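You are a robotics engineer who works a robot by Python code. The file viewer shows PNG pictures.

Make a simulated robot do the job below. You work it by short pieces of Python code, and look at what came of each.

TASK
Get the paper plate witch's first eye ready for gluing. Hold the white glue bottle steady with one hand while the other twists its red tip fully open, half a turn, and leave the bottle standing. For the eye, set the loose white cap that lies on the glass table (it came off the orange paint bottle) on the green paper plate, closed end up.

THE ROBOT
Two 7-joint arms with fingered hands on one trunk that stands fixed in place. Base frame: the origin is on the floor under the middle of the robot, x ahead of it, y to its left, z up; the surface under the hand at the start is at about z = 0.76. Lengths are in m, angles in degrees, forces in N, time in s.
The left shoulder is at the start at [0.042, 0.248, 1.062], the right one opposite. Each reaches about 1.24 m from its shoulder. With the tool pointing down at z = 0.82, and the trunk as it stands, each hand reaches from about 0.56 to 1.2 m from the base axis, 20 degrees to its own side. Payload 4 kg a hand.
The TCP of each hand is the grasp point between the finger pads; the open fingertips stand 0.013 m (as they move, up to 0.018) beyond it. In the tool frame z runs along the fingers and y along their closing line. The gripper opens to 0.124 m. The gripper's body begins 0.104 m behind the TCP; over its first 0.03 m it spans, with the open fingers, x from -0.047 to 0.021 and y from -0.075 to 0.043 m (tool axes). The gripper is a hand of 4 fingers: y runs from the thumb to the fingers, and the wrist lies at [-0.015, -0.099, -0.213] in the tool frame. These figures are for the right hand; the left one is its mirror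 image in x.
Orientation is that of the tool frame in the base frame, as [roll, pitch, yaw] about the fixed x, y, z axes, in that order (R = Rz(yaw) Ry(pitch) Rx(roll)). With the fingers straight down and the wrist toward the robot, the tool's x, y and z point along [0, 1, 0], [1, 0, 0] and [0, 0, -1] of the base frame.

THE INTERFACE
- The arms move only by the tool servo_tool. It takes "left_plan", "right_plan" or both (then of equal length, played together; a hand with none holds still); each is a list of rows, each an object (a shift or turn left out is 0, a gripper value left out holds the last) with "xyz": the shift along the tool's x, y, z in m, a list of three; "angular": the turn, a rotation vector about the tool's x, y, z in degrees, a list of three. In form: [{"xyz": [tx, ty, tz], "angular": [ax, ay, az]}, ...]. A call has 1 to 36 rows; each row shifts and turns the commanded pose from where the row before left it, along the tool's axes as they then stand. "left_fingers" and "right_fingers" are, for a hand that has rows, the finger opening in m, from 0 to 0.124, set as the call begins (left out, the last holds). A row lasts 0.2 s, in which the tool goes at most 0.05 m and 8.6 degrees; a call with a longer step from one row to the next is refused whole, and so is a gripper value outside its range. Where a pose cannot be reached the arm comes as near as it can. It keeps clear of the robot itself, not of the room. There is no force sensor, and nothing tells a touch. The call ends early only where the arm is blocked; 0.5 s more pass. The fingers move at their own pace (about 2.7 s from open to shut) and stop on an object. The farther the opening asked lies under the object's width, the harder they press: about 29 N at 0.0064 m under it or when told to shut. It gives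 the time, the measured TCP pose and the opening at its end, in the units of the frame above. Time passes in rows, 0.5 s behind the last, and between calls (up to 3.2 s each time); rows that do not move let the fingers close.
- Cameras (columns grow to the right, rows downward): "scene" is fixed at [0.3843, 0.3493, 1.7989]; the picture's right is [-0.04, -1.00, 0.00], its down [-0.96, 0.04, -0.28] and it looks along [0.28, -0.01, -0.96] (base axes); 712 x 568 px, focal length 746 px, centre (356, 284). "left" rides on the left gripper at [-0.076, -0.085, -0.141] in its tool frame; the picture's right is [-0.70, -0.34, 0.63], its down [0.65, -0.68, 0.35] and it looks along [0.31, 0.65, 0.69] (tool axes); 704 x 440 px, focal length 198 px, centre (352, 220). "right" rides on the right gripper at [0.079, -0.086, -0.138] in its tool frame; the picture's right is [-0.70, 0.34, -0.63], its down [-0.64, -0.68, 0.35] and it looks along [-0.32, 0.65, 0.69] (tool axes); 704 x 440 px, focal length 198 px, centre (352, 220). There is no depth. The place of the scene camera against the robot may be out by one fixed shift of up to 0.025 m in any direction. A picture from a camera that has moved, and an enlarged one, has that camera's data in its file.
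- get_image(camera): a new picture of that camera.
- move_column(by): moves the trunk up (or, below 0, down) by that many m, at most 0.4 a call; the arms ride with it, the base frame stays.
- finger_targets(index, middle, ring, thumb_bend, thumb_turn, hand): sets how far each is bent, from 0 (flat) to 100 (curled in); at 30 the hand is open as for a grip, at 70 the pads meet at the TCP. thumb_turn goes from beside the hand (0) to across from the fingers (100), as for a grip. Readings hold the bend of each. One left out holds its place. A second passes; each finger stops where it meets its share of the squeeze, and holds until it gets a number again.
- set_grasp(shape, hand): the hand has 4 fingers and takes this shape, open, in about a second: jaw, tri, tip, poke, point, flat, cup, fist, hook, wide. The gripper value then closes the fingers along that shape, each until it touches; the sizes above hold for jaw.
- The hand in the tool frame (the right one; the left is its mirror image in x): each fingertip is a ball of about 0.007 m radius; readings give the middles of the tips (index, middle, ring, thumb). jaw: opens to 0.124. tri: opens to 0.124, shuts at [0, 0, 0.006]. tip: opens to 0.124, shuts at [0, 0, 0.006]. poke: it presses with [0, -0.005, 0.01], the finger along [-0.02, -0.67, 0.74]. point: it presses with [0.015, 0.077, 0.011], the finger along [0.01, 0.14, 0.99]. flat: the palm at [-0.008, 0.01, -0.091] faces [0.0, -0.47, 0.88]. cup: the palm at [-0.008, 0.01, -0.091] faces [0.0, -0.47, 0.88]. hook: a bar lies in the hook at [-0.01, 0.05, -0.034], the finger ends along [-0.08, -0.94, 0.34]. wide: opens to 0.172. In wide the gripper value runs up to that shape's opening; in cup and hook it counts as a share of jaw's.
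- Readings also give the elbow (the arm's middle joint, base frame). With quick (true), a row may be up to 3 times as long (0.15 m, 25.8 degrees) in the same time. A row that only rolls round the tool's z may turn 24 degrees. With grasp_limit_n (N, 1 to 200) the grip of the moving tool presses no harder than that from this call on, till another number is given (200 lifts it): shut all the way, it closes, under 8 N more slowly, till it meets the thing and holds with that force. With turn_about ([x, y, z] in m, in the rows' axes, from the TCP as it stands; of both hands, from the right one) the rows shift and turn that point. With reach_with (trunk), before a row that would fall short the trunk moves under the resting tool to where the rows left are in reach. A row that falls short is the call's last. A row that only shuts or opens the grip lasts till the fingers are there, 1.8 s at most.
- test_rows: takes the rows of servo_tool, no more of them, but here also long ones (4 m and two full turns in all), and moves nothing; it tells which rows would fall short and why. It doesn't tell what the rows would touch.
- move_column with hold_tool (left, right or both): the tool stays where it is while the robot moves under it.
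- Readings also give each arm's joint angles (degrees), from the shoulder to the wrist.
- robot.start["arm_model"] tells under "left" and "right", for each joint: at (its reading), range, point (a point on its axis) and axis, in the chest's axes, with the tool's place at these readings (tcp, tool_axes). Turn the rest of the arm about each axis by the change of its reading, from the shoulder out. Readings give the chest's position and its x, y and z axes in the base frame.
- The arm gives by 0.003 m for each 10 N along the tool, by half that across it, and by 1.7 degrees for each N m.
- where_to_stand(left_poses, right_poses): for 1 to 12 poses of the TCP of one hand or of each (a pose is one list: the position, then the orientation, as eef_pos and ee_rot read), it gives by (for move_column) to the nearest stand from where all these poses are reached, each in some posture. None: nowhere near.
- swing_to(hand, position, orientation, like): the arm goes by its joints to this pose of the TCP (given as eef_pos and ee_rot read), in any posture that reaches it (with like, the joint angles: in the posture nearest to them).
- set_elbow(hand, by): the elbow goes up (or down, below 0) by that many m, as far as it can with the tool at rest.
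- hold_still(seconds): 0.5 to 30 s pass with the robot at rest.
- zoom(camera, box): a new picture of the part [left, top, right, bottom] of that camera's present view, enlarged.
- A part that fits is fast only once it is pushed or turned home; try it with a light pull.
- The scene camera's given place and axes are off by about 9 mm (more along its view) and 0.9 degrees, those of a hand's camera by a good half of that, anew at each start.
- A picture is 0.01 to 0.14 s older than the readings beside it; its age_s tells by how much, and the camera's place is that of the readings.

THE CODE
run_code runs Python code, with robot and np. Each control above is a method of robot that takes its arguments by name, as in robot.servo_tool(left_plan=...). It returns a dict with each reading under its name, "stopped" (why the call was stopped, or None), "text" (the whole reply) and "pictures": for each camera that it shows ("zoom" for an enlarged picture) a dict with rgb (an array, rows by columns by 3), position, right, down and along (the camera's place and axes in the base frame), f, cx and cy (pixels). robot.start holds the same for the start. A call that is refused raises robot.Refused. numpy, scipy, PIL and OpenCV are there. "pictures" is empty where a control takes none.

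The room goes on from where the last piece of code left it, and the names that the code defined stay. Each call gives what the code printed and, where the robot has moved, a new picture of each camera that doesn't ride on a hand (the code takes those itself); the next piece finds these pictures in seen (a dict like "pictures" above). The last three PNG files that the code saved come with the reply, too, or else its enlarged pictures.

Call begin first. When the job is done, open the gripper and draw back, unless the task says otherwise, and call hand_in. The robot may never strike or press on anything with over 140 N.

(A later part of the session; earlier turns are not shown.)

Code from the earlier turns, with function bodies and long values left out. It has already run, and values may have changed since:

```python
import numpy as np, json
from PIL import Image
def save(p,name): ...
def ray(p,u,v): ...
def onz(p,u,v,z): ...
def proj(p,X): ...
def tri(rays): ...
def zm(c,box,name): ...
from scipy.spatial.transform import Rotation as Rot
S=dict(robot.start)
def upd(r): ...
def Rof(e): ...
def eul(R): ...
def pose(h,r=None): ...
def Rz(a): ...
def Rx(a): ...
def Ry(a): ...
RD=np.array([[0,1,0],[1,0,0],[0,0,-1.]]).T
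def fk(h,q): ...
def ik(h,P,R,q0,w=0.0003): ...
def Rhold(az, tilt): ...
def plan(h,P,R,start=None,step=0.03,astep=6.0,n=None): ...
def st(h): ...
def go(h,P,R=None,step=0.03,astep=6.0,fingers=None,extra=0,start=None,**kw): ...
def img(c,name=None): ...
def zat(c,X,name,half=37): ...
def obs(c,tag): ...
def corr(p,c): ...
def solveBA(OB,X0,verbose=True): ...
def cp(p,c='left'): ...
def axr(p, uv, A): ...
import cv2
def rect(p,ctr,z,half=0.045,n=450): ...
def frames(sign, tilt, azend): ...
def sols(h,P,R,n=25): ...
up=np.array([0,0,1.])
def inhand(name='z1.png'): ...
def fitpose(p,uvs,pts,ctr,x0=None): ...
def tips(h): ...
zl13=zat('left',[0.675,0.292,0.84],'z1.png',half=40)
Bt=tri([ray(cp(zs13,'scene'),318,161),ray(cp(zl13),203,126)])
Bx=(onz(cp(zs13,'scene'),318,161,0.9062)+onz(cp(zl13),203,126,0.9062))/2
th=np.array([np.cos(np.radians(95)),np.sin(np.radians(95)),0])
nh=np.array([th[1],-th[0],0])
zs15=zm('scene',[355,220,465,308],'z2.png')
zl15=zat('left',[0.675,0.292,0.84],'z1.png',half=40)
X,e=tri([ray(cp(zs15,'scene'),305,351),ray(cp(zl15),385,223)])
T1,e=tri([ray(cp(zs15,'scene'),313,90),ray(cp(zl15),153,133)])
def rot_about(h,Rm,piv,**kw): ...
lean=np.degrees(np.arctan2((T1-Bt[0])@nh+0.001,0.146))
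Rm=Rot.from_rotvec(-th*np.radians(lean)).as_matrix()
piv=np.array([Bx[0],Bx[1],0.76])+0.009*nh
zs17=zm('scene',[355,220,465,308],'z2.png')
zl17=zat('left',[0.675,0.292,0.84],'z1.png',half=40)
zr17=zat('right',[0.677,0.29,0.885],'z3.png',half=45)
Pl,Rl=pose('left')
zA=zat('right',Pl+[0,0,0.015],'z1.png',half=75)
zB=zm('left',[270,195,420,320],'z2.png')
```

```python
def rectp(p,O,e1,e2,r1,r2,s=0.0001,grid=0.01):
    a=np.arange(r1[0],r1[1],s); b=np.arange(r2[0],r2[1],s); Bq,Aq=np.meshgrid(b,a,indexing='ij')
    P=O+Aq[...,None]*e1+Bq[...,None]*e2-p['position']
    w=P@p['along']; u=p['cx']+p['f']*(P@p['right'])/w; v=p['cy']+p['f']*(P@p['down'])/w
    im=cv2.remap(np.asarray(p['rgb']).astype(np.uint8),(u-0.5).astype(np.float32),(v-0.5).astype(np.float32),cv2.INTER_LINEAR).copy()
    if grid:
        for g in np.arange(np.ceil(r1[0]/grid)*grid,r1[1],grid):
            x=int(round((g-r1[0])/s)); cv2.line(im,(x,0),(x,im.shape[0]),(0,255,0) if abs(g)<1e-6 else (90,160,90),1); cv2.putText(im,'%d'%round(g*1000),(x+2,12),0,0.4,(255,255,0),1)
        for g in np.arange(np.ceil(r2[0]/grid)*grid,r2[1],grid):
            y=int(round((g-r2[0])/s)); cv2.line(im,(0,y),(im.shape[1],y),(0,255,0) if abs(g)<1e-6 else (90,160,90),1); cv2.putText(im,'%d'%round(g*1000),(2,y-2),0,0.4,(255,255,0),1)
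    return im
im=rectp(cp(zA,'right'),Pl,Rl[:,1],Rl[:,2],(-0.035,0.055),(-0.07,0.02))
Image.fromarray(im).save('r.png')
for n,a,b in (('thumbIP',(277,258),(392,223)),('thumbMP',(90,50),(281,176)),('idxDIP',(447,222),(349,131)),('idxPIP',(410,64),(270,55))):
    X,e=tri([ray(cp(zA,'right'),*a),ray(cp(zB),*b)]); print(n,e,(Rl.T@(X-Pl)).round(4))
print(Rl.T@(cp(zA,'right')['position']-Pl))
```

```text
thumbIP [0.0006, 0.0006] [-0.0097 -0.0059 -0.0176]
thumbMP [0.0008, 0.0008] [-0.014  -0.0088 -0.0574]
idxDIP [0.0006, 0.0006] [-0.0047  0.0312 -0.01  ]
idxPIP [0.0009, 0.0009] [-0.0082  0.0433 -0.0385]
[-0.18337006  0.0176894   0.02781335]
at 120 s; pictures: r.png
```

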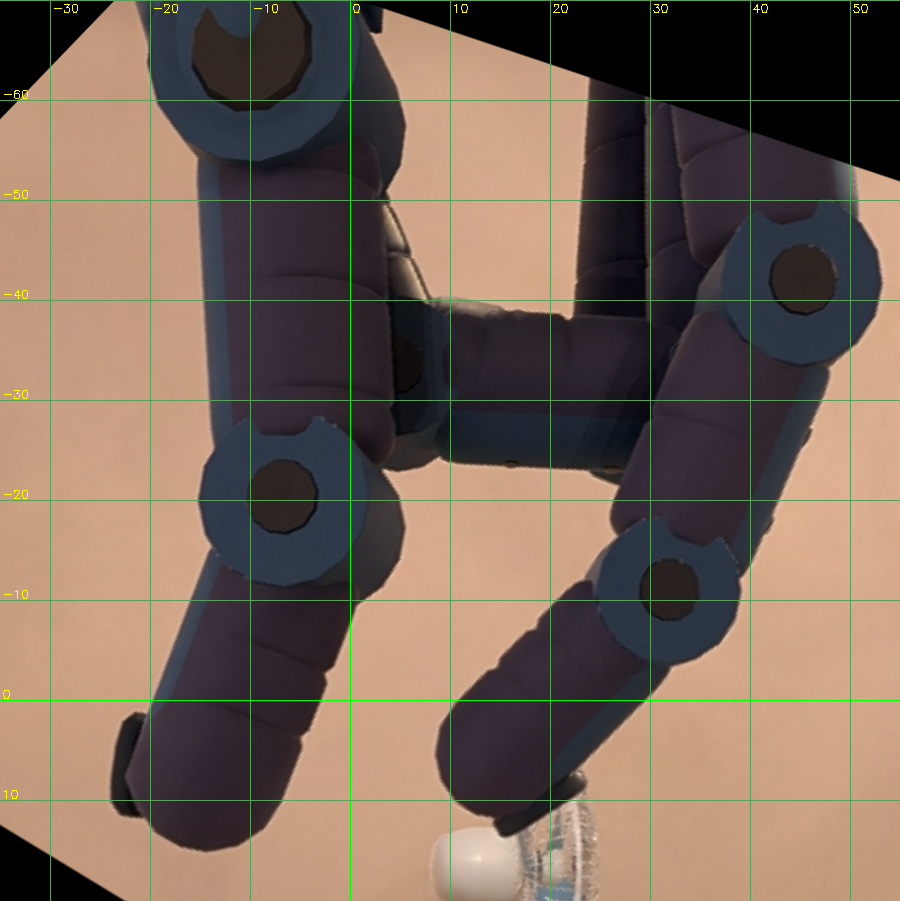

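```python
T,e=tri([ray(cp(zs17,'scene'),322,163),ray(cp(zl17),207,121),ray(cp(zr17,'right'),212,154),ray(cp(zB),522,170)]); print('tip',T,e)
Tc,e=tri([ray(cp(zs17,'scene'),317,184),ray(cp(zl17),224,137),ray(cp(zr17,'right'),240,199)]); print('cone top',Tc,e)
wa,e1=tri([ray(cp(zs17,'scene'),300,226),ray(cp(zl17),268,164),ray(cp(zr17,'right'),252,290),ray(cp(zB),567,190)]); print('wing',wa,e1)
A=np.array([T[0],T[1],0.]); print('wing az',np.degrees(np.arctan2(*(wa-A)[[1,0]])))
BETA=13
def tw(a,dz=0.0,A_=None):
    A_=A if A_ is None else A_
    R=Rz(a)@Ry(-BETA)@RD
    return np.array([A_[0],A_[1],0.8933+dz])+Rz(a)@np.array([-0.0017,0.0006,0]),R
def path(h,poses,start=None):
    p0,R0=start if start is not None else pose(h); rows=[]
    for P,R in poses:
        rows.append({'xyz':[float(x) for x in R0.T@(P-p0)],'angular':[float(x) for x in np.degrees(Rot.from_matrix(R0.T@R).as_rotvec())]}); p0,R0=P,R
    return rows
A0=-122
rows=plan('left',*tw(A0,0.045),n=4)+path('left',[tw(A0)]+[tw(a) for a in np.arange(A0+10,86,10)],start=tw(A0,0.045))
print(len(rows),robot.test_rows(left_plan=rows)['text'])
```

```text
tip [0.6783357  0.29029108 0.9067233 ] [0.0006, 0.0002, 0.0012, 0.0013]
cone top [0.67735093 0.29035794 0.89912147] [0.0011, 0.001, 0.0013]
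wing [0.67193433 0.29368766 0.88727457] [0.0004, 0.0006, 0.0003, 0.0006]
wing az 152.0494888775776
25 every row is in reach
left fingertips at the last pose, as now bent (base frame): [[0.681, 0.302, 0.889], [0.665, 0.27, 0.945], [0.649, 0.268, 0.954], [0.676, 0.273, 0.88]]
at 120 s; pictures: scene
```

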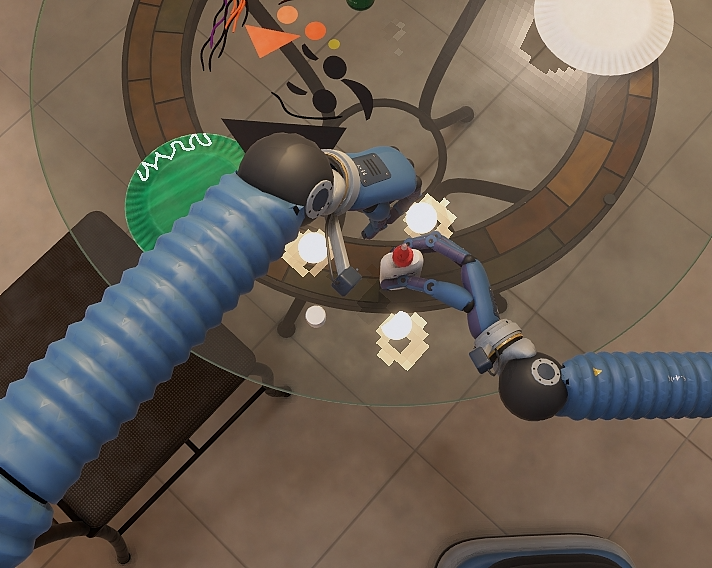

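```python
A=np.array([0.6780,0.2903,0])
r=go('left',*tw(-60,0.045),fingers=0.04,extra=1)
def arc(a0,a1,dz0=0,dz1=None,da=5.0,extra=1,**kw):
    dz1=dz0 if dz1 is None else dz1
    n=max(1,int(np.ceil(abs(a1-a0)/da)))
    ps=[tw(a0+(a1-a0)*(i+1)/n,dz0+(dz1-dz0)*(i+1)/n) for i in range(n)]
    r=upd(robot.servo_tool(left_plan=path('left',ps)+[{}]*extra,**kw))
    if r['stopped']: print('STOPPED',r['text'])
    P,R=pose('left'); print(a1,'err mm',((P-ps[-1][0])*1000).round(1),'deg',np.degrees(Rot.from_matrix(R@ps[-1][1].T).as_rotvec()).round(1),'open',S['left_opening'],'q',S['left_joint angles'],'| R',S['right_eef_pos'],S['right_opening'])
    return r
DV=[]
a=-60
for a1 in (0,60):
    arc(a,a1,0.045); a=a1
    DV.append(zat('left',[A[0],A[1],0.89],'z%d.png'%len(DV),half=37))
pr=img('right')
```

```text
left [0.6797, 0.2896, 0.9375] [167.0, -0.1, 29.7] open 0.0396 q [-42.6, 113.6, 51.4, 114.7, 125.6, -35.6, -31.4] elb [0.2412, 0.7112, 1.1899]
0 err mm [-0.9 -0.8 -2. ] deg [-0.2  0.2 -0. ] open 0.0399 q [-31.2, 122.5, 40.0, 129.8, 52.5, -53.8, 84.9] | R [0.6702, 0.2962, 0.8148] 0.0298
60 err mm [1.  0.2 0.6] deg [-0.  -0.4 -0.2] open 0.0399 q [-40.6, 140.0, 49.4, 121.7, 71.9, -98.2, 132.0] | R [0.6703, 0.2961, 0.8148] 0.0297
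at 127 s; pictures: scene, z0.png, z1.png, right.png
```

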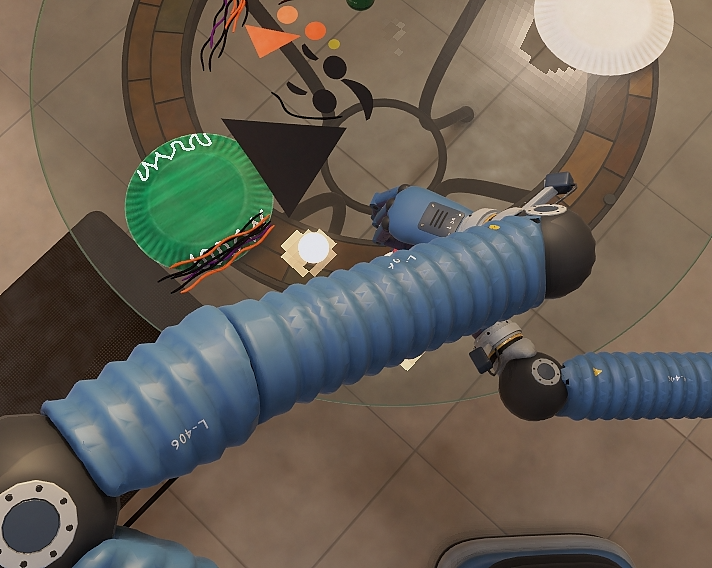

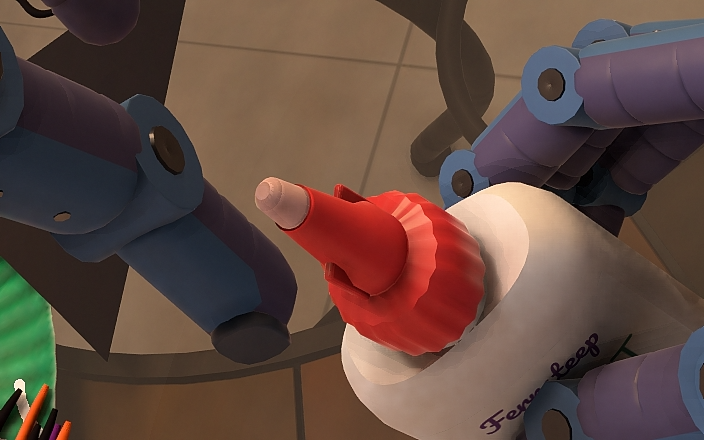

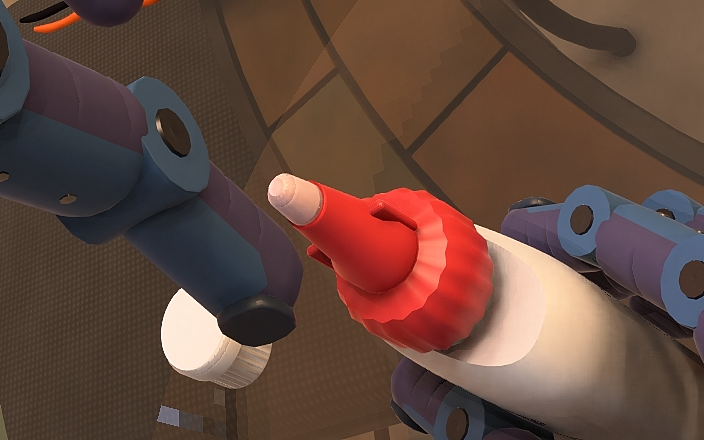

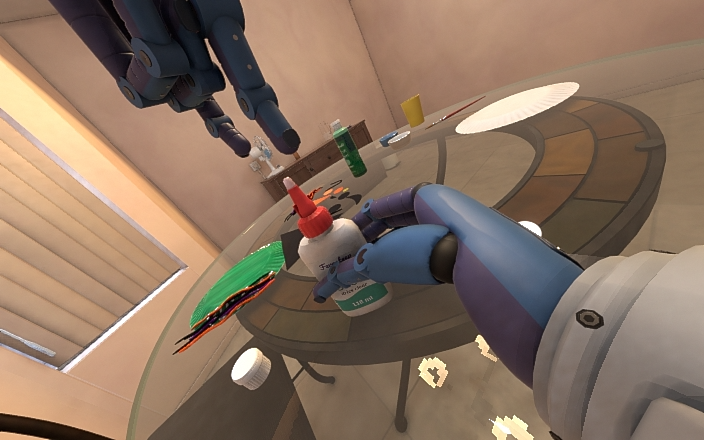

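```python
for a1 in (-50,-118):
    arc(a,a1,0.045); a=a1
    DV.append(zat('left',[A[0],A[1],0.89],'z%d.png'%len(DV),half=37))
zr18=zat('right',[0.677,0.29,0.895],'z4.png',half=55)
```

```text
-50 err mm [ 0.2 -0.7  0.5] deg [-0.2  0.2  0.1] open 0.04 q [-36.8, 113.7, 45.6, 118.3, 111.8, -30.4, -11.0] | R [0.6704, 0.296, 0.8152] 0.0298
-118 err mm [-1.5  0.3  0.6] deg [-0.2 -0.1  0.2] open 0.04 q [-56.9, 124.7, 63.8, 94.6, 153.4, -79.7, -90.5] | R [0.6702, 0.2962, 0.8147] 0.0298
at 135 s; pictures: scene, z2.png, z3.png, z4.png
```

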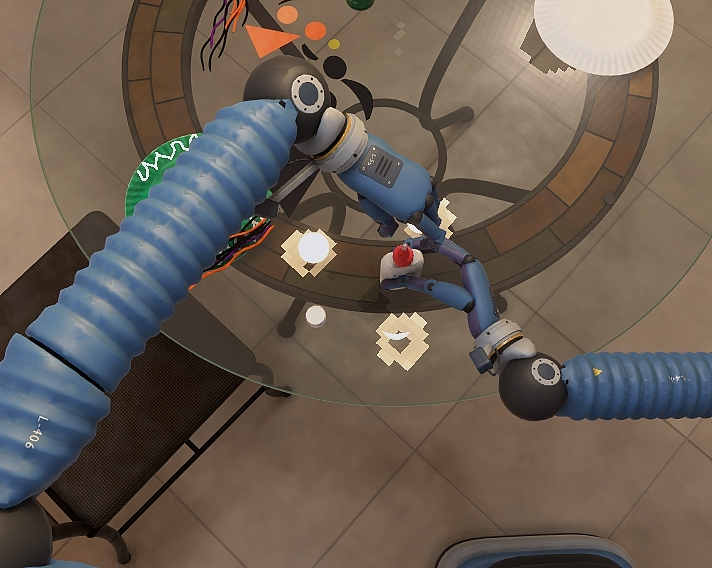

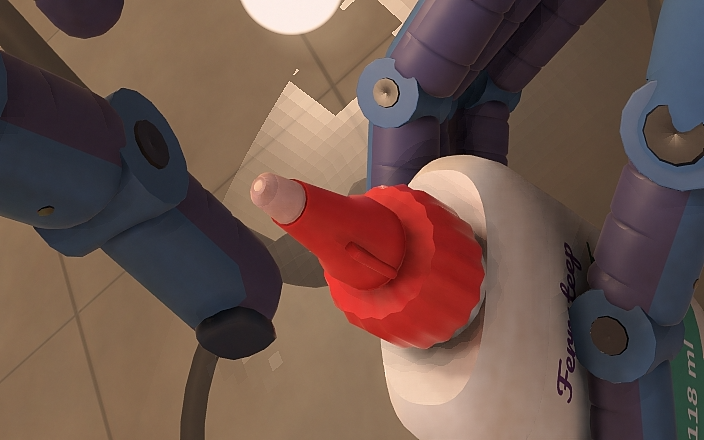

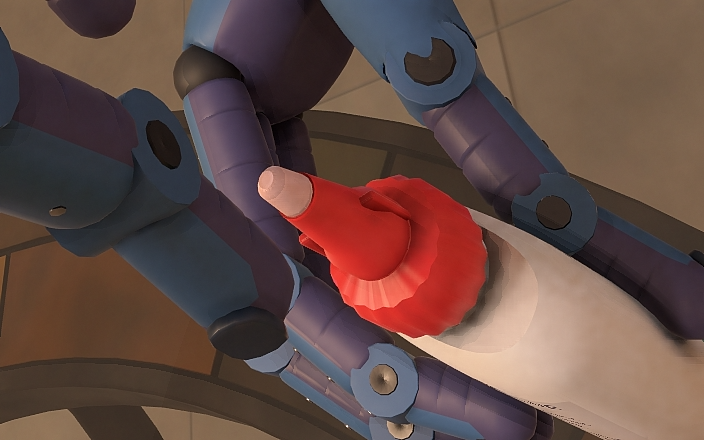

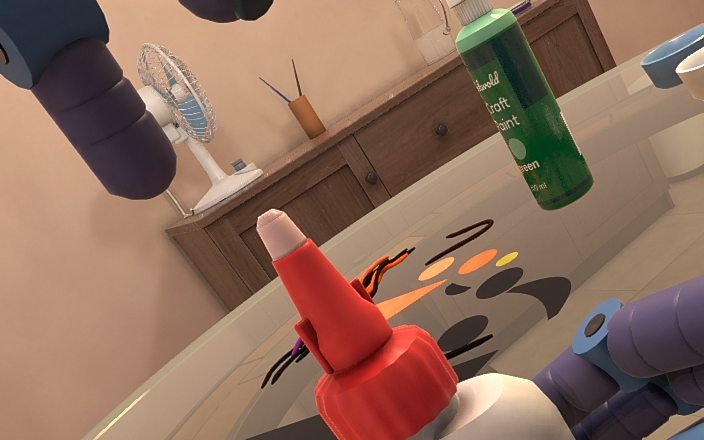

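```python
T,e=tri([ray(cp(DV[0]),262,191),ray(cp(DV[1]),275,187),ray(cp(DV[2]),258,186),ray(cp(DV[3]),266,181)]); print(T,e)
wa,e1=tri([ray(cp(DV[0]),331,270),ray(cp(DV[1]),312,252),ray(cp(DV[2]),353,250),ray(cp(DV[3]),367,198)])
wb,e2=tri([ray(cp(DV[0]),341,190),ray(cp(DV[1]),380,209),ray(cp(DV[3]),305,240)])
print(wa,e1,wb,e2,(wa+wb)/2,np.degrees(np.arctan2(*(wb-wa)[[1,0]])))
W0=(wa,wb)
A=np.array([*(0.3*T+0.7*(wa+wb)/2)[:2],0]); print(A)
r=go('left',*tw(-118,0.012),step=0.006,extra=1)
r=go('left',*tw(-118,0.0),step=0.003,extra=2); print((pose('left')[0]-tw(-118)[0])*1000)
zr19=zat('right',[0.677,0.29,0.89],'z1.png',half=55); zl19=zat('left',[A[0],A[1],0.89],'z2.png',half=37)
```

```text
[0.67788142 0.29062697 0.9063575 ] [0.0013, 0.0019, 0.0013, 0.0008]
[0.67131984 0.29390611 0.88648075] [0.001, 0.0018, 0.0015, 0.0007] [0.68366946 0.28584189 0.88549214] [0.0016, 0.0014, 0.0007] [0.67749465 0.289874   0.88598644] -33.144267594905166
[0.67761068 0.29009989 0.        ]
left [0.6797, 0.2925, 0.905] [167.4, 0.3, -28.2] open 0.04 q [-59.0, 125.0, 62.9, 94.7, 152.2, -78.2, -92.3] elb [0.3505, 0.6554, 1.1699]
left [0.6785, 0.2895, 0.8947] [166.8, 0.1, -27.8] open 0.04 q [-59.8, 124.9, 62.8, 94.9, 152.4, -77.2, -92.7] elb [0.3511, 0.6558, 1.1632]
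[-0.43855166 -1.81921998  1.4       ]
at 138 s; pictures: scene, z1.png, z2.png
```

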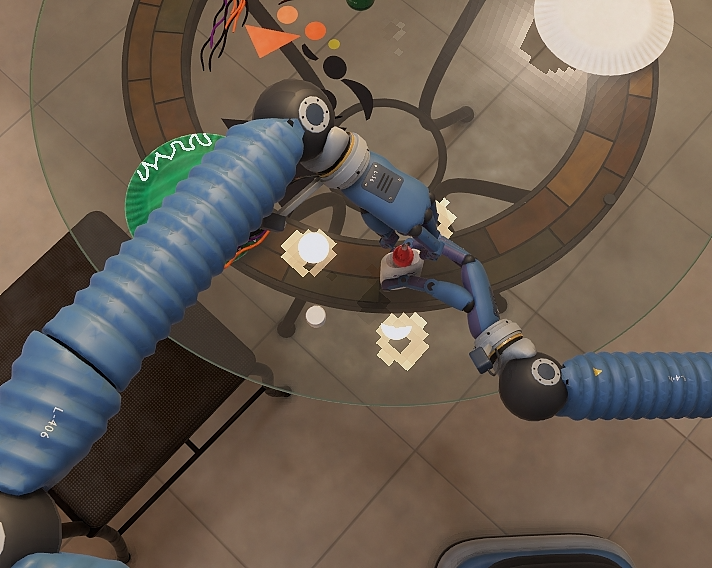

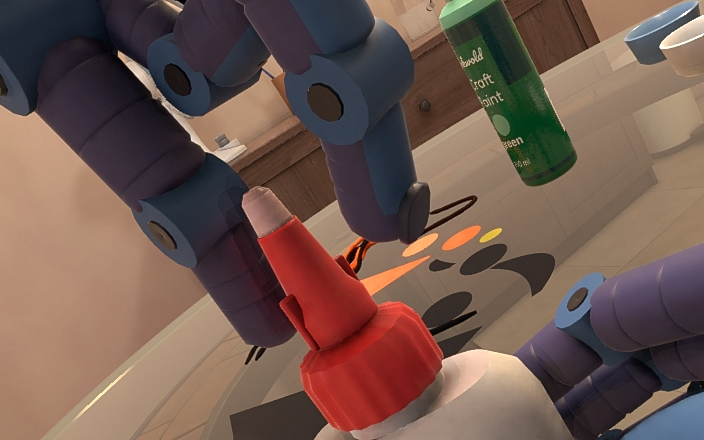

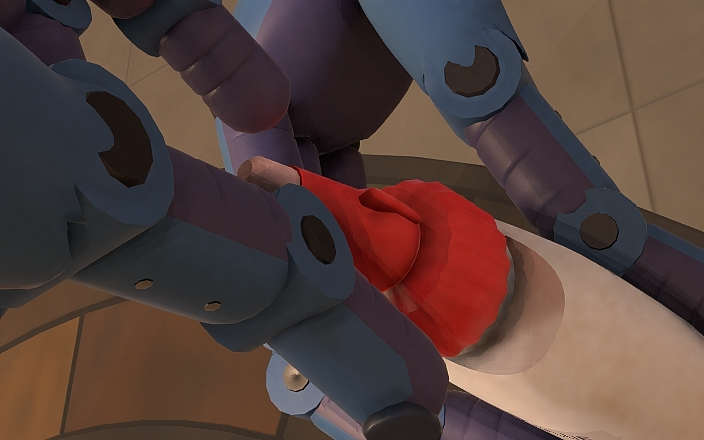

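```python
def rel(X,a,T): return ((Rz(a).T@(X-np.array([T[0],T[1],0])))*1000).round(1)
Tt,e=tri([ray(cp(zr19,'right'),252,191),ray(cp(zl19),244,169)]); print(Tt,e)
for n,u,v in (('idx',(377,207),(252,95)),('thumb',(262,312),(400,398))):
    X,e=tri([ray(cp(zr19,'right'),*u),ray(cp(zl19),*v)]); print(n,rel(X,-118,Tt),e)
print([rel(X,-118,A) for X in tips('left')[[0,3]]])
CMD=[tw(-118)[0]+np.array([-0.0002,-0.0009,0.0007]),tw(-118)[1]]
ERR=[]
def lmove(poses,extra=1,**kw):
    global CMD
    r=upd(robot.servo_tool(left_plan=path('left',poses,start=tuple(CMD))+[{}]*extra,**kw))
    if r['stopped']: print('STOPPED',r['text'])
    CMD=list(poses[-1]); P,R=pose('left'); ERR.append(P-CMD[0])
    print('err mm',((P-CMD[0])*1000).round(1),'deg',np.degrees(Rot.from_matrix(R@CMD[1].T).as_rotvec()).round(1),'open',S['left_opening'],'q',S['left_joint angles'],'| R',S['right_eef_pos'],S['right_opening'])
    return r
r=lmove([tw(-118)],left_fingers=0.024)
print([rel(X,-118,A) for X in tips('left')[[0,3]]])
zr20=zat('right',[0.677,0.29,0.89],'z1.png',half=55); zl20=zat('left',[A[0],A[1],0.89],'z2.png',half=37)
```

```text
[0.67822371 0.28937113 0.90733804] [0.0002, 0.0002]
idx [ 25.5   2.7 896.5] [0.0, 0.0]
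thumb [-28.6   1.7 881.5] [0.0006, 0.0006]
[array([ 27.4,   1.6, 896.3]), array([-2.470e+01, -1.000e-01,  8.813e+02])]
err mm [-0.6 -1.1 -0.4] deg [-0.2  0.1  0.2] open 0.0218 q [-59.9, 124.8, 62.7, 94.9, 152.3, -77.2, -92.8] | R [0.6702, 0.2961, 0.8148] 0.0281
[array([ 1.41e+01, -4.00e-01,  8.94e+02]), array([-11.8,  -0.9, 882.1])]
at 139 s; pictures: scene, z1.png, z2.png
```

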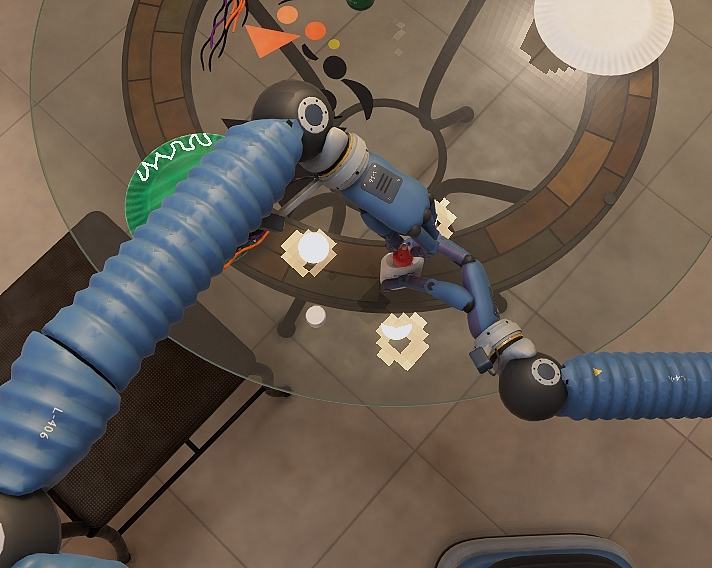

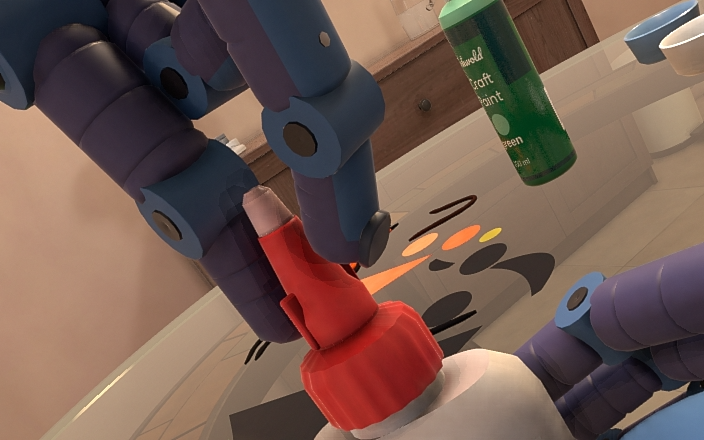

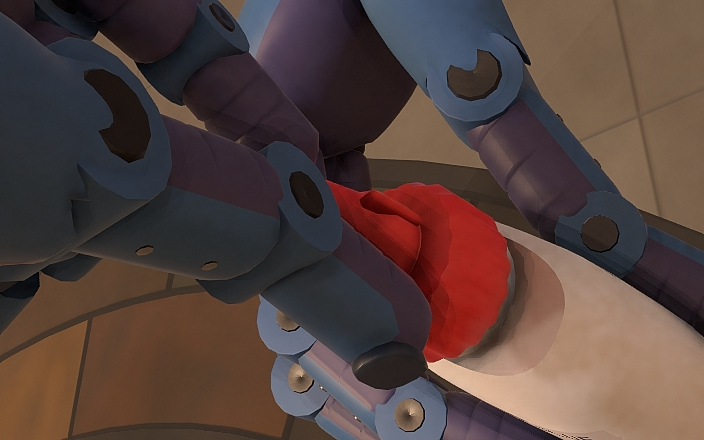

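```python
print(r['text'])
for n,u,v in (('idx',(341,228),(283,140)),('thumb',(272,305),(385,335))):
    X,e=tri([ray(cp(zr20,'right'),*u),ray(cp(zl20),*v)]); print(n,rel(X,-118,Tt),e)
for n,u,v in (('thumbIP',(166,226),(307,194)),('idxDIP',(299,139),(226,16))):
    X,e=tri([ray(cp(zr20,'right'),*u),ray(cp(zl20),*v)]); print(n,rel(X,-118,Tt),e)
zs20=zm('scene',[375,215,445,271],'z2.png')
```

```text
clock: 138.6
left_eef_pos: [0.6783, 0.2902, 0.8929]
left_ee_rot: [166.8, 0.0, -27.8]
left_opening: 0.0218
left_shape: tip
left_bend: [67.0, 93.0, 96.0, 64.0, 100.0]
left_fingertips: [[-0.001, 0.0144, 0.0022], [0.0075, -0.0063, -0.0585], [0.0241, -0.0102, -0.068], [-0.0014, -0.0136, 0.0079]]
left_joint angles: [-59.9, 124.8, 62.7, 94.9, 152.3, -77.2, -92.8]
left_elbow: [0.3483, 0.6571, 1.1645]
right_eef_pos: [0.6702, 0.2961, 0.8148]
right_ee_rot: [159.3, -73.3, 89.7]
right_opening: 0.0281
right_shape: jaw
right_bend: [60.0, 59.0, 58.0, 61.0, 100.0]
right_fingertips: [[0.0081, 0.023, 0.0049], [-0.0091, 0.0237, 0.0064], [-0.0247, 0.0262, 0.0015], [-0.0011, -0.0207, 0.0071]]
right_joint angles: [63.4, 14.1, -79.1, 110.7, -15.6, -61.8, 147.0]
right_elbow: [0.4654, -0.34, 0.769]
left joints allow a turn about the tool's z of: [100.0, -110.0]
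trunk travel left (down, up): [-0.225, 0.253]
chest position: [0.0077, 0.0027, 1.0651]
chest axes: [[0.9874, -0.0005, -0.1585], [0.0, 1.0, -0.0031], [0.1585, 0.0031, 0.9874]]
idx [ 15.    0.9 894.8] [0.0008, 0.0008]
thumb [-1.980e+01 -2.000e-01  8.835e+02] [0.0007, 0.0007]
thumbIP [-14.3 -11.1 909.5] [0.0003, 0.0003]
idxDIP [ 27.8  -6.  912.3] [0.001, 0.001]
at 139 s; pictures: z2.png
```

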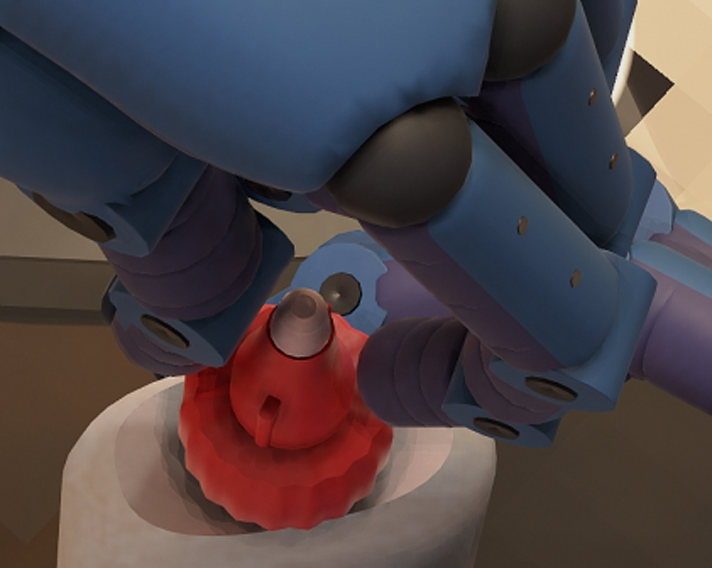

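```python
DZ=-0.001
r=lmove([tw(-118,DZ)])
r=upd(robot.servo_tool(left_plan=[{}]*6,left_fingers=0.0,grasp_limit_n=6)); print(S['left_opening'],S['left_fingertips'],S['left_bend'])
zr21=zat('right',[0.677,0.29,0.89],'z0.png',half=55)
r=upd(robot.servo_tool(left_plan=[{}]*4,left_fingers=0.0,grasp_limit_n=12)); print(S['left_opening'],S['left_fingertips'],S['left_bend'])
RB=None
def look(n=''):
    a=zat('right',[0.677,0.29,0.885],'z1%s.png'%n,half=55); b=zat('left',[A[0],A[1],0.88],'z2%s.png'%n,half=37); return a,b
zr21,zl21=look(); zs21=zm('scene',[365,215,455,287],'z3.png')
```

```text
err mm [ 1.5  0.3 -0.7] deg [-0.2  0.1  0.2] open 0.0237 q [-59.9, 124.8, 62.7, 94.8, 152.3, -77.2, -92.9] | R [0.6703, 0.2962, 0.8148] 0.0278
0.0115 [[0.0004, 0.0113, 0.0052], [0.0083, -0.0063, -0.0607], [0.0243, -0.007, -0.0789], [-0.0018, -0.0146, 0.0065]] [68.0, 95.0, 100.0, 66.0, 100.0]
0.0095 [[-0.0012, 0.0109, 0.0053], [0.0087, -0.0048, -0.0643], [0.0248, -0.0059, -0.0798], [-0.0007, -0.0123, 0.0075]] [68.0, 96.0, 100.0, 66.0, 100.0]
at 143 s; pictures: scene, z1.png, z2.png, z3.png
```

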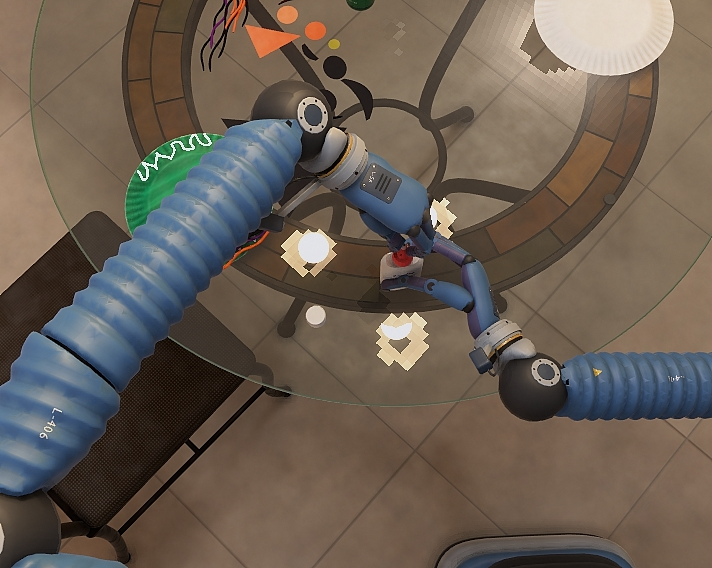

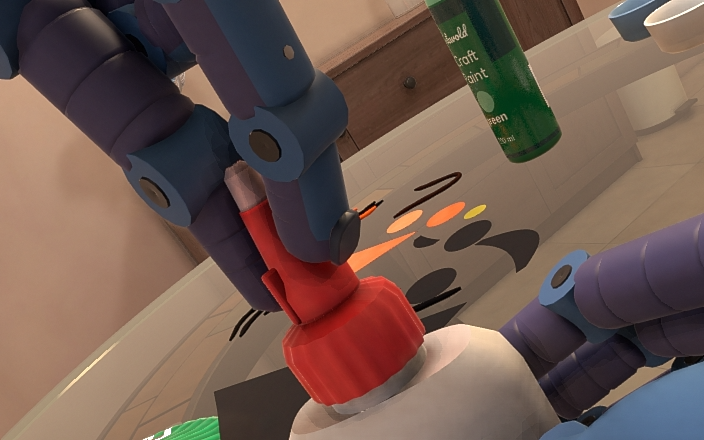

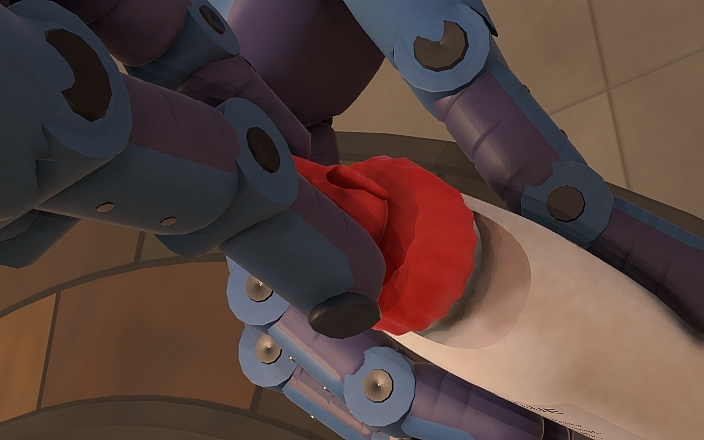

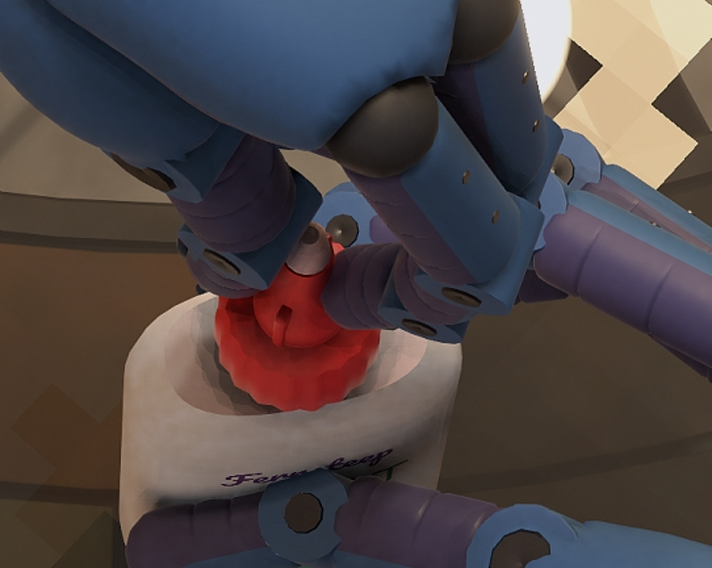

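```python
def box_of(p,W=704,H=440,f0=197.8,cx=352,cy=220):
    k=p['f']/f0; l=cx-p['cx']/k; t=cy-p['cy']/k; return [round(l),round(t),round(l+W/k),round(t+H/k)]
BR=box_of(zr21); BL=box_of(zl21); print(BR,BL)
def look():
    return zm('right',BR,'z1.png'),zm('left',BL,'z2.png')
ang=-118
def twist(to,da=4.0,rise=0.0015):
    global ang
    n=max(1,int(np.ceil(abs(to-ang)/da)))
    aa=[ang+(to-ang)*(i+1)/n for i in range(n)]
    r=lmove([tw(a,DZ+rise*np.clip((a+118)/180,0,1)) for a in aa]); ang=to
    print(S['left_fingertips'][0],S['left_fingertips'][3]); return r
twist(-88); V1=look(); zs22=zm('scene',[365,215,455,287],'z3.png')
```

```text
[227, 137, 403, 247] [311, 231, 430, 305]
err mm [ 2.1 -0.1 -0.4] deg [-0.2  0.2  0. ] open 0.0096 q [-54.2, 117.5, 57.8, 104.6, 147.3, -53.2, -70.8] | R [0.67, 0.2959, 0.8148] 0.0278
[-0.0012, 0.0109, 0.0053] [-0.0012, -0.012, 0.0069]
at 145 s; pictures: scene, z1.png, z2.png, z3.png
```

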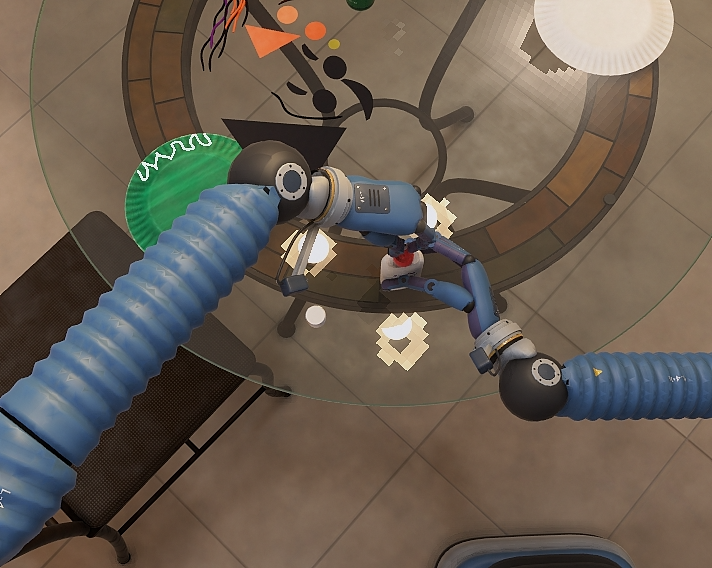

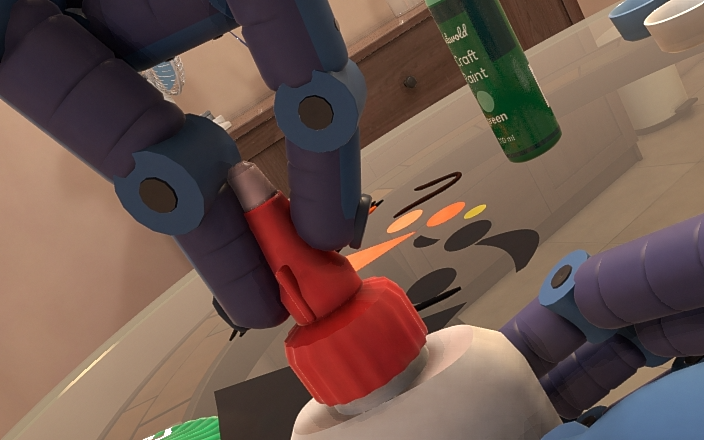

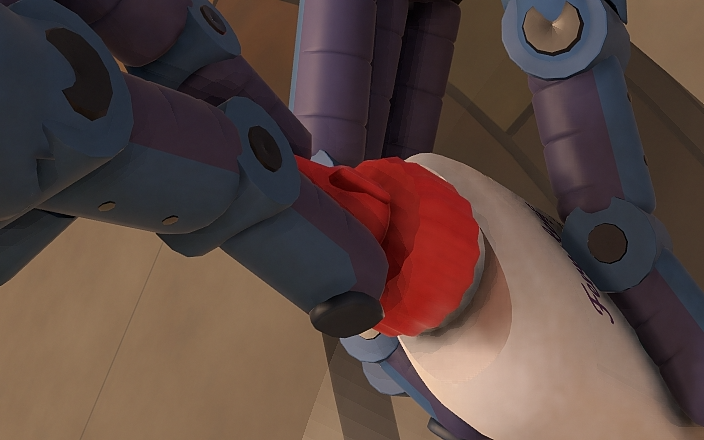

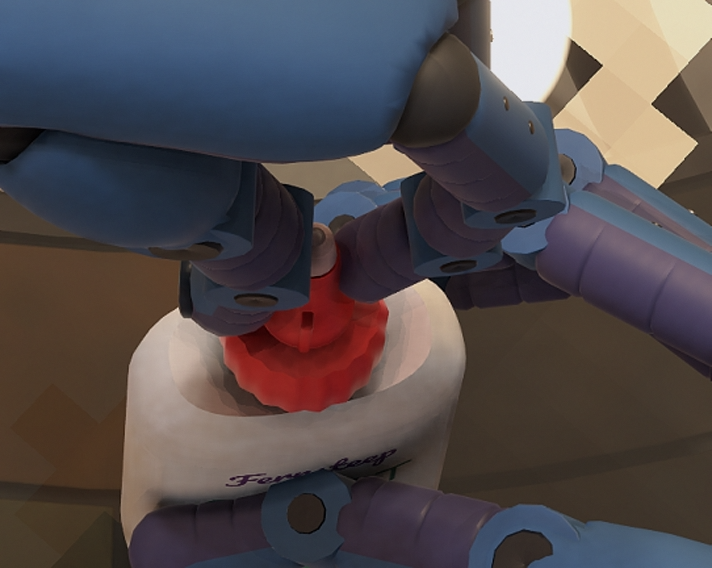

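```python
twist(-58); V2=(zm('right',BR,'z0.png'),)
twist(-28); V3=look()
```

```text
err mm [1.  0.1 0.4] deg [-0.2  0.2  0. ] open 0.0096 q [-41.1, 115.0, 43.6, 115.8, 125.8, -28.6, -32.3] | R [0.6708, 0.2965, 0.8153] 0.0278
[-0.0012, 0.01, 0.0049] [-0.0012, -0.012, 0.0069]
err mm [-0.1 -0.5  0.1] deg [0.  0.4 0.1] open 0.0093 q [-17.6, 146.6, 4.3, 125.3, 156.1, 10.8, -25.5] | R [0.6706, 0.2967, 0.8153] 0.0278
[-0.0003, 0.0099, 0.0045] [-0.0012, -0.012, 0.0069]
at 149 s; pictures: scene, z0.png, z1.png, z2.png
```

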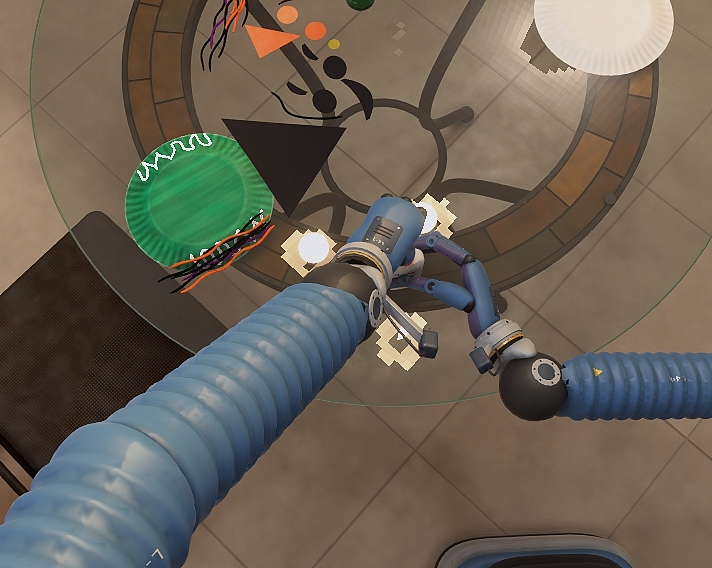

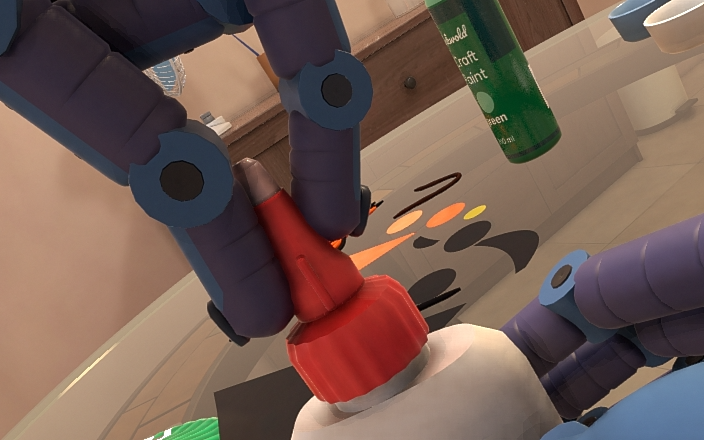

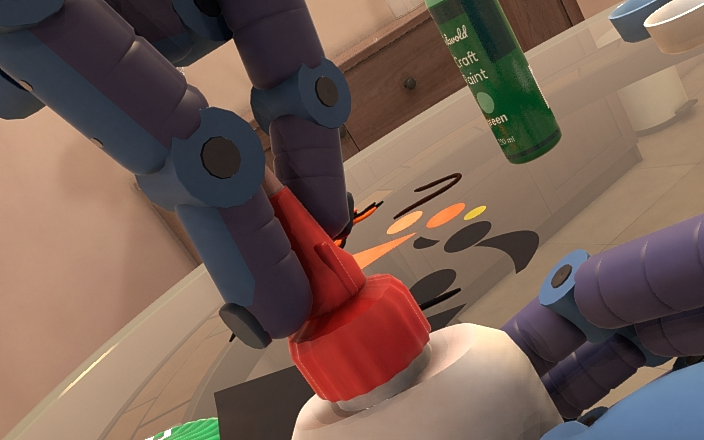

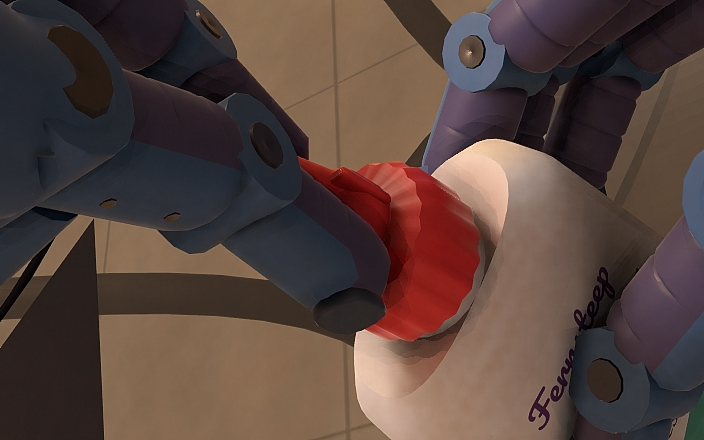

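```python
ps=[tw(a,DZ+0.0007) for a in np.arange(-24,81,4)]
print(robot.test_rows(left_plan=path('left',ps,start=tuple(CMD)))['text']); st('left')
```

```text
left hand would fall short: row 2, 3, 4, 5, 6, 7, 8, 9, 10, 11, 12, 13, 14, 15, 16, 17, 18, 19, 20, 21, 22, 23, 24, 25, 26, 27 (row 2: joint 2, 5 at its end (1 is at the shoulder); short by 0.002 m and 5.0 degrees; another posture of the arm reaches the last pose; with reach_with the robot looks for a place from which the rows are in reach)
left fingertips at the last pose, as now bent (base frame): [[0.68, 0.299, 0.889], [0.666, 0.269, 0.96], [0.651, 0.269, 0.968], [0.679, 0.278, 0.882]]
left [0.6763, 0.2909, 0.8932] [167.4, 0.2, 62.1] open 0.0093 q [-17.6, 146.6, 4.3, 125.3, 156.1, 10.8, -25.5] elb [0.2663, 0.5338, 1.436]
at 149 s; pictures: scene
```

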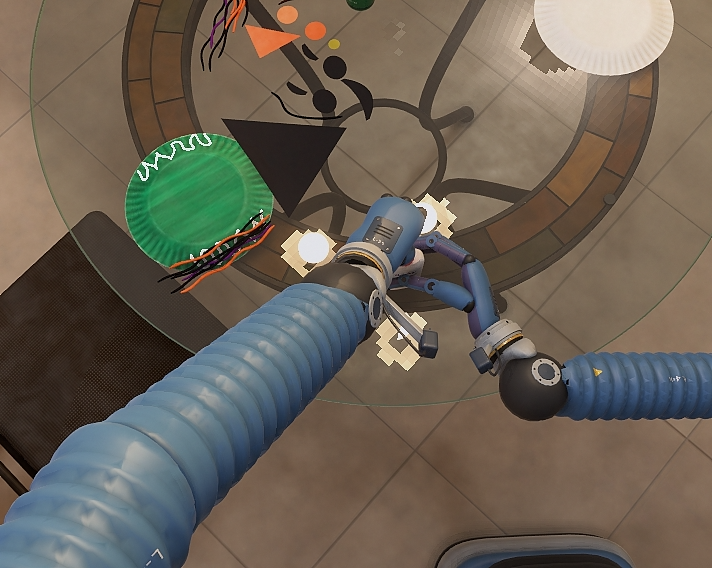

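```python
r=upd(robot.servo_tool(left_plan=[{},{}],left_fingers=0.04)); print(S['left_opening'])
V4=look()
r=lmove([tw(-28,DZ+0.0007+0.01*i) for i in range(1,8)])
r=upd(robot.set_elbow(hand='left',by=-0.27)); print(r['stopped']); st('left'); st('right')
V5=zm('right',BR,'z3.png')
```

```text
0.0418
err mm [ 0.3 -0.7 -0.6] deg [0.  0.2 0.1] open 0.0413 q [-10.4, 147.3, 4.5, 124.4, 155.9, 3.5, -22.1] | R [0.67, 0.2975, 0.8156] 0.0281
None
left [0.6769, 0.2908, 0.9619] [167.2, 0.2, 62.1] open 0.0413 q [-10.4, 147.3, 4.5, 124.4, 155.9, 3.5, -22.1] elb [0.2189, 0.5259, 1.4656]
right [0.6701, 0.2976, 0.8156] [159.4, -73.3, 90.0] open 0.0281 q [63.2, 14.0, -79.1, 110.5, -15.6, -61.7, 147.0] elb [0.4639, -0.3388, 0.7684]
at 153 s; pictures: scene, z1.png, z2.png, z3.png
```

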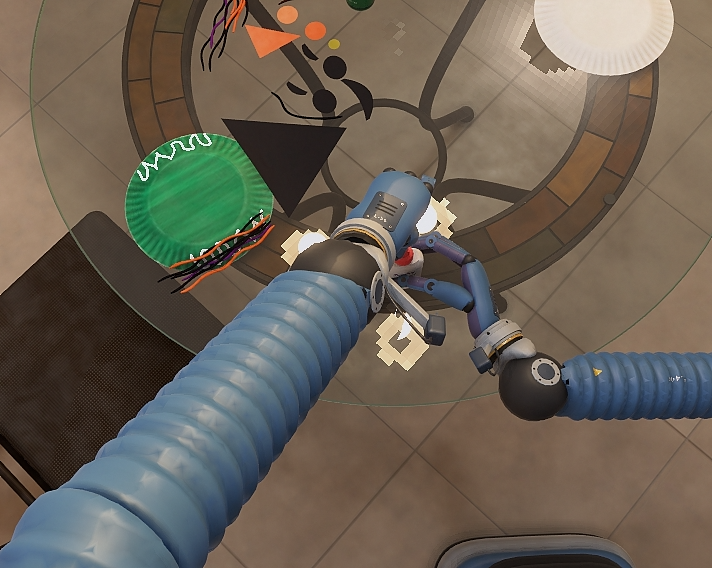

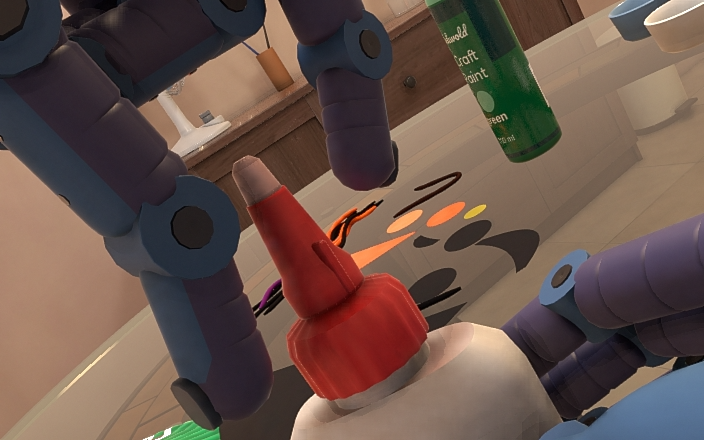

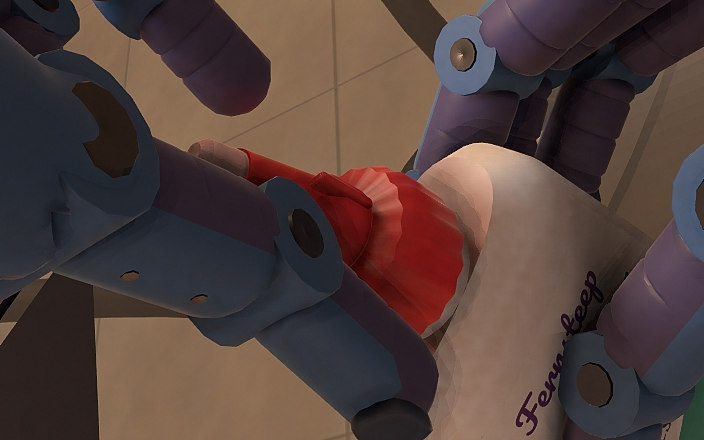

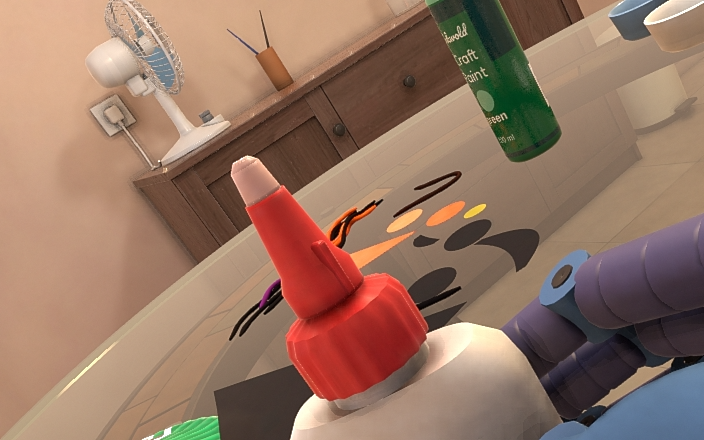

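```python
Pq=np.array([0.66,0.34,1.02]); Rq=tw(-28)[1]
r=go('left',Pq,Rq,step=0.015)
q0=np.array(S['left_joint angles'])
qg,e=ik('left',Pq,Rq,np.array([-45,108,60,122,85,-45,25.])); print(qg.round(0),e)
for t in np.linspace(0,1,7):
    p,R,pts=fk('left',q0+(qg-q0)*t); print(round(t,2),p.round(3),pts[3].round(3),pts[5].round(3))
```

```text
left [0.6609, 0.3405, 1.0211] [166.7, 0.0, 62.0] open 0.0413 q [-1.3, 139.1, 3.0, 123.2, 131.8, -7.8, -2.5] elb [0.1496, 0.5883, 1.4415]
[-41. 105.  63. 123.  86. -47.  25.] 1.000977713639657e-05
0.0 [0.656 0.337 1.026] [0.148 0.587 1.444] [0.534 0.418 1.211]
0.17 [0.649 0.29  1.004] [0.182 0.619 1.4  ] [0.549 0.386 1.194]
0.33 [0.644 0.261 0.994] [0.204 0.649 1.352] [0.557 0.367 1.187]
0.5 [0.642 0.252 0.994] [0.216 0.677 1.302] [0.559 0.36  1.186]
0.67 [0.646 0.262 0.999] [0.216 0.702 1.251] [0.557 0.368 1.19 ]
0.83 [0.653 0.291 1.008] [0.205 0.723 1.203] [0.551 0.389 1.197]
1.0 [0.66 0.34 1.02] [0.182 0.741 1.159] [0.539 0.421 1.205]
at 154 s; pictures: scene
```

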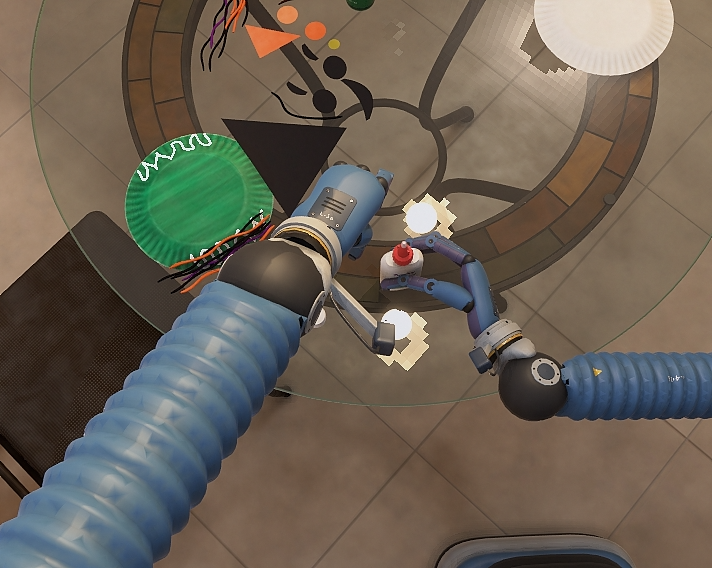

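```python
r=upd(robot.set_elbow(hand='left',by=-0.28)); print(r['stopped']); st('left')
if S['left_elbow'][2]>1.25:
    r=upd(robot.swing_to(hand='left',position=[float(x) for x in Pq],orientation=eul(Rq),like=[float(x) for x in qg])); print(r['stopped']); st('left')
st('right')
zs23=zm('scene',[365,215,455,287],'z3.png'); zl23=zat('left',[A[0],A[1],0.88],'z2.png',half=37); zr23=zm('right',BR,'z1.png')
```

```text
None
left [0.6595, 0.3405, 1.0199] [166.7, 0.1, 62.0] open 0.0413 q [-39.6, 105.5, 61.7, 123.3, 85.5, -47.5, 25.7] elb [0.1785, 0.7387, 1.1648]
right [0.6701, 0.2974, 0.8156] [158.9, -73.5, 90.3] open 0.0291 q [63.1, 14.2, -79.1, 110.5, -15.7, -61.5, 147.1] elb [0.4631, -0.3389, 0.7684]
at 157 s; pictures: scene, z3.png, z2.png, z1.png
```

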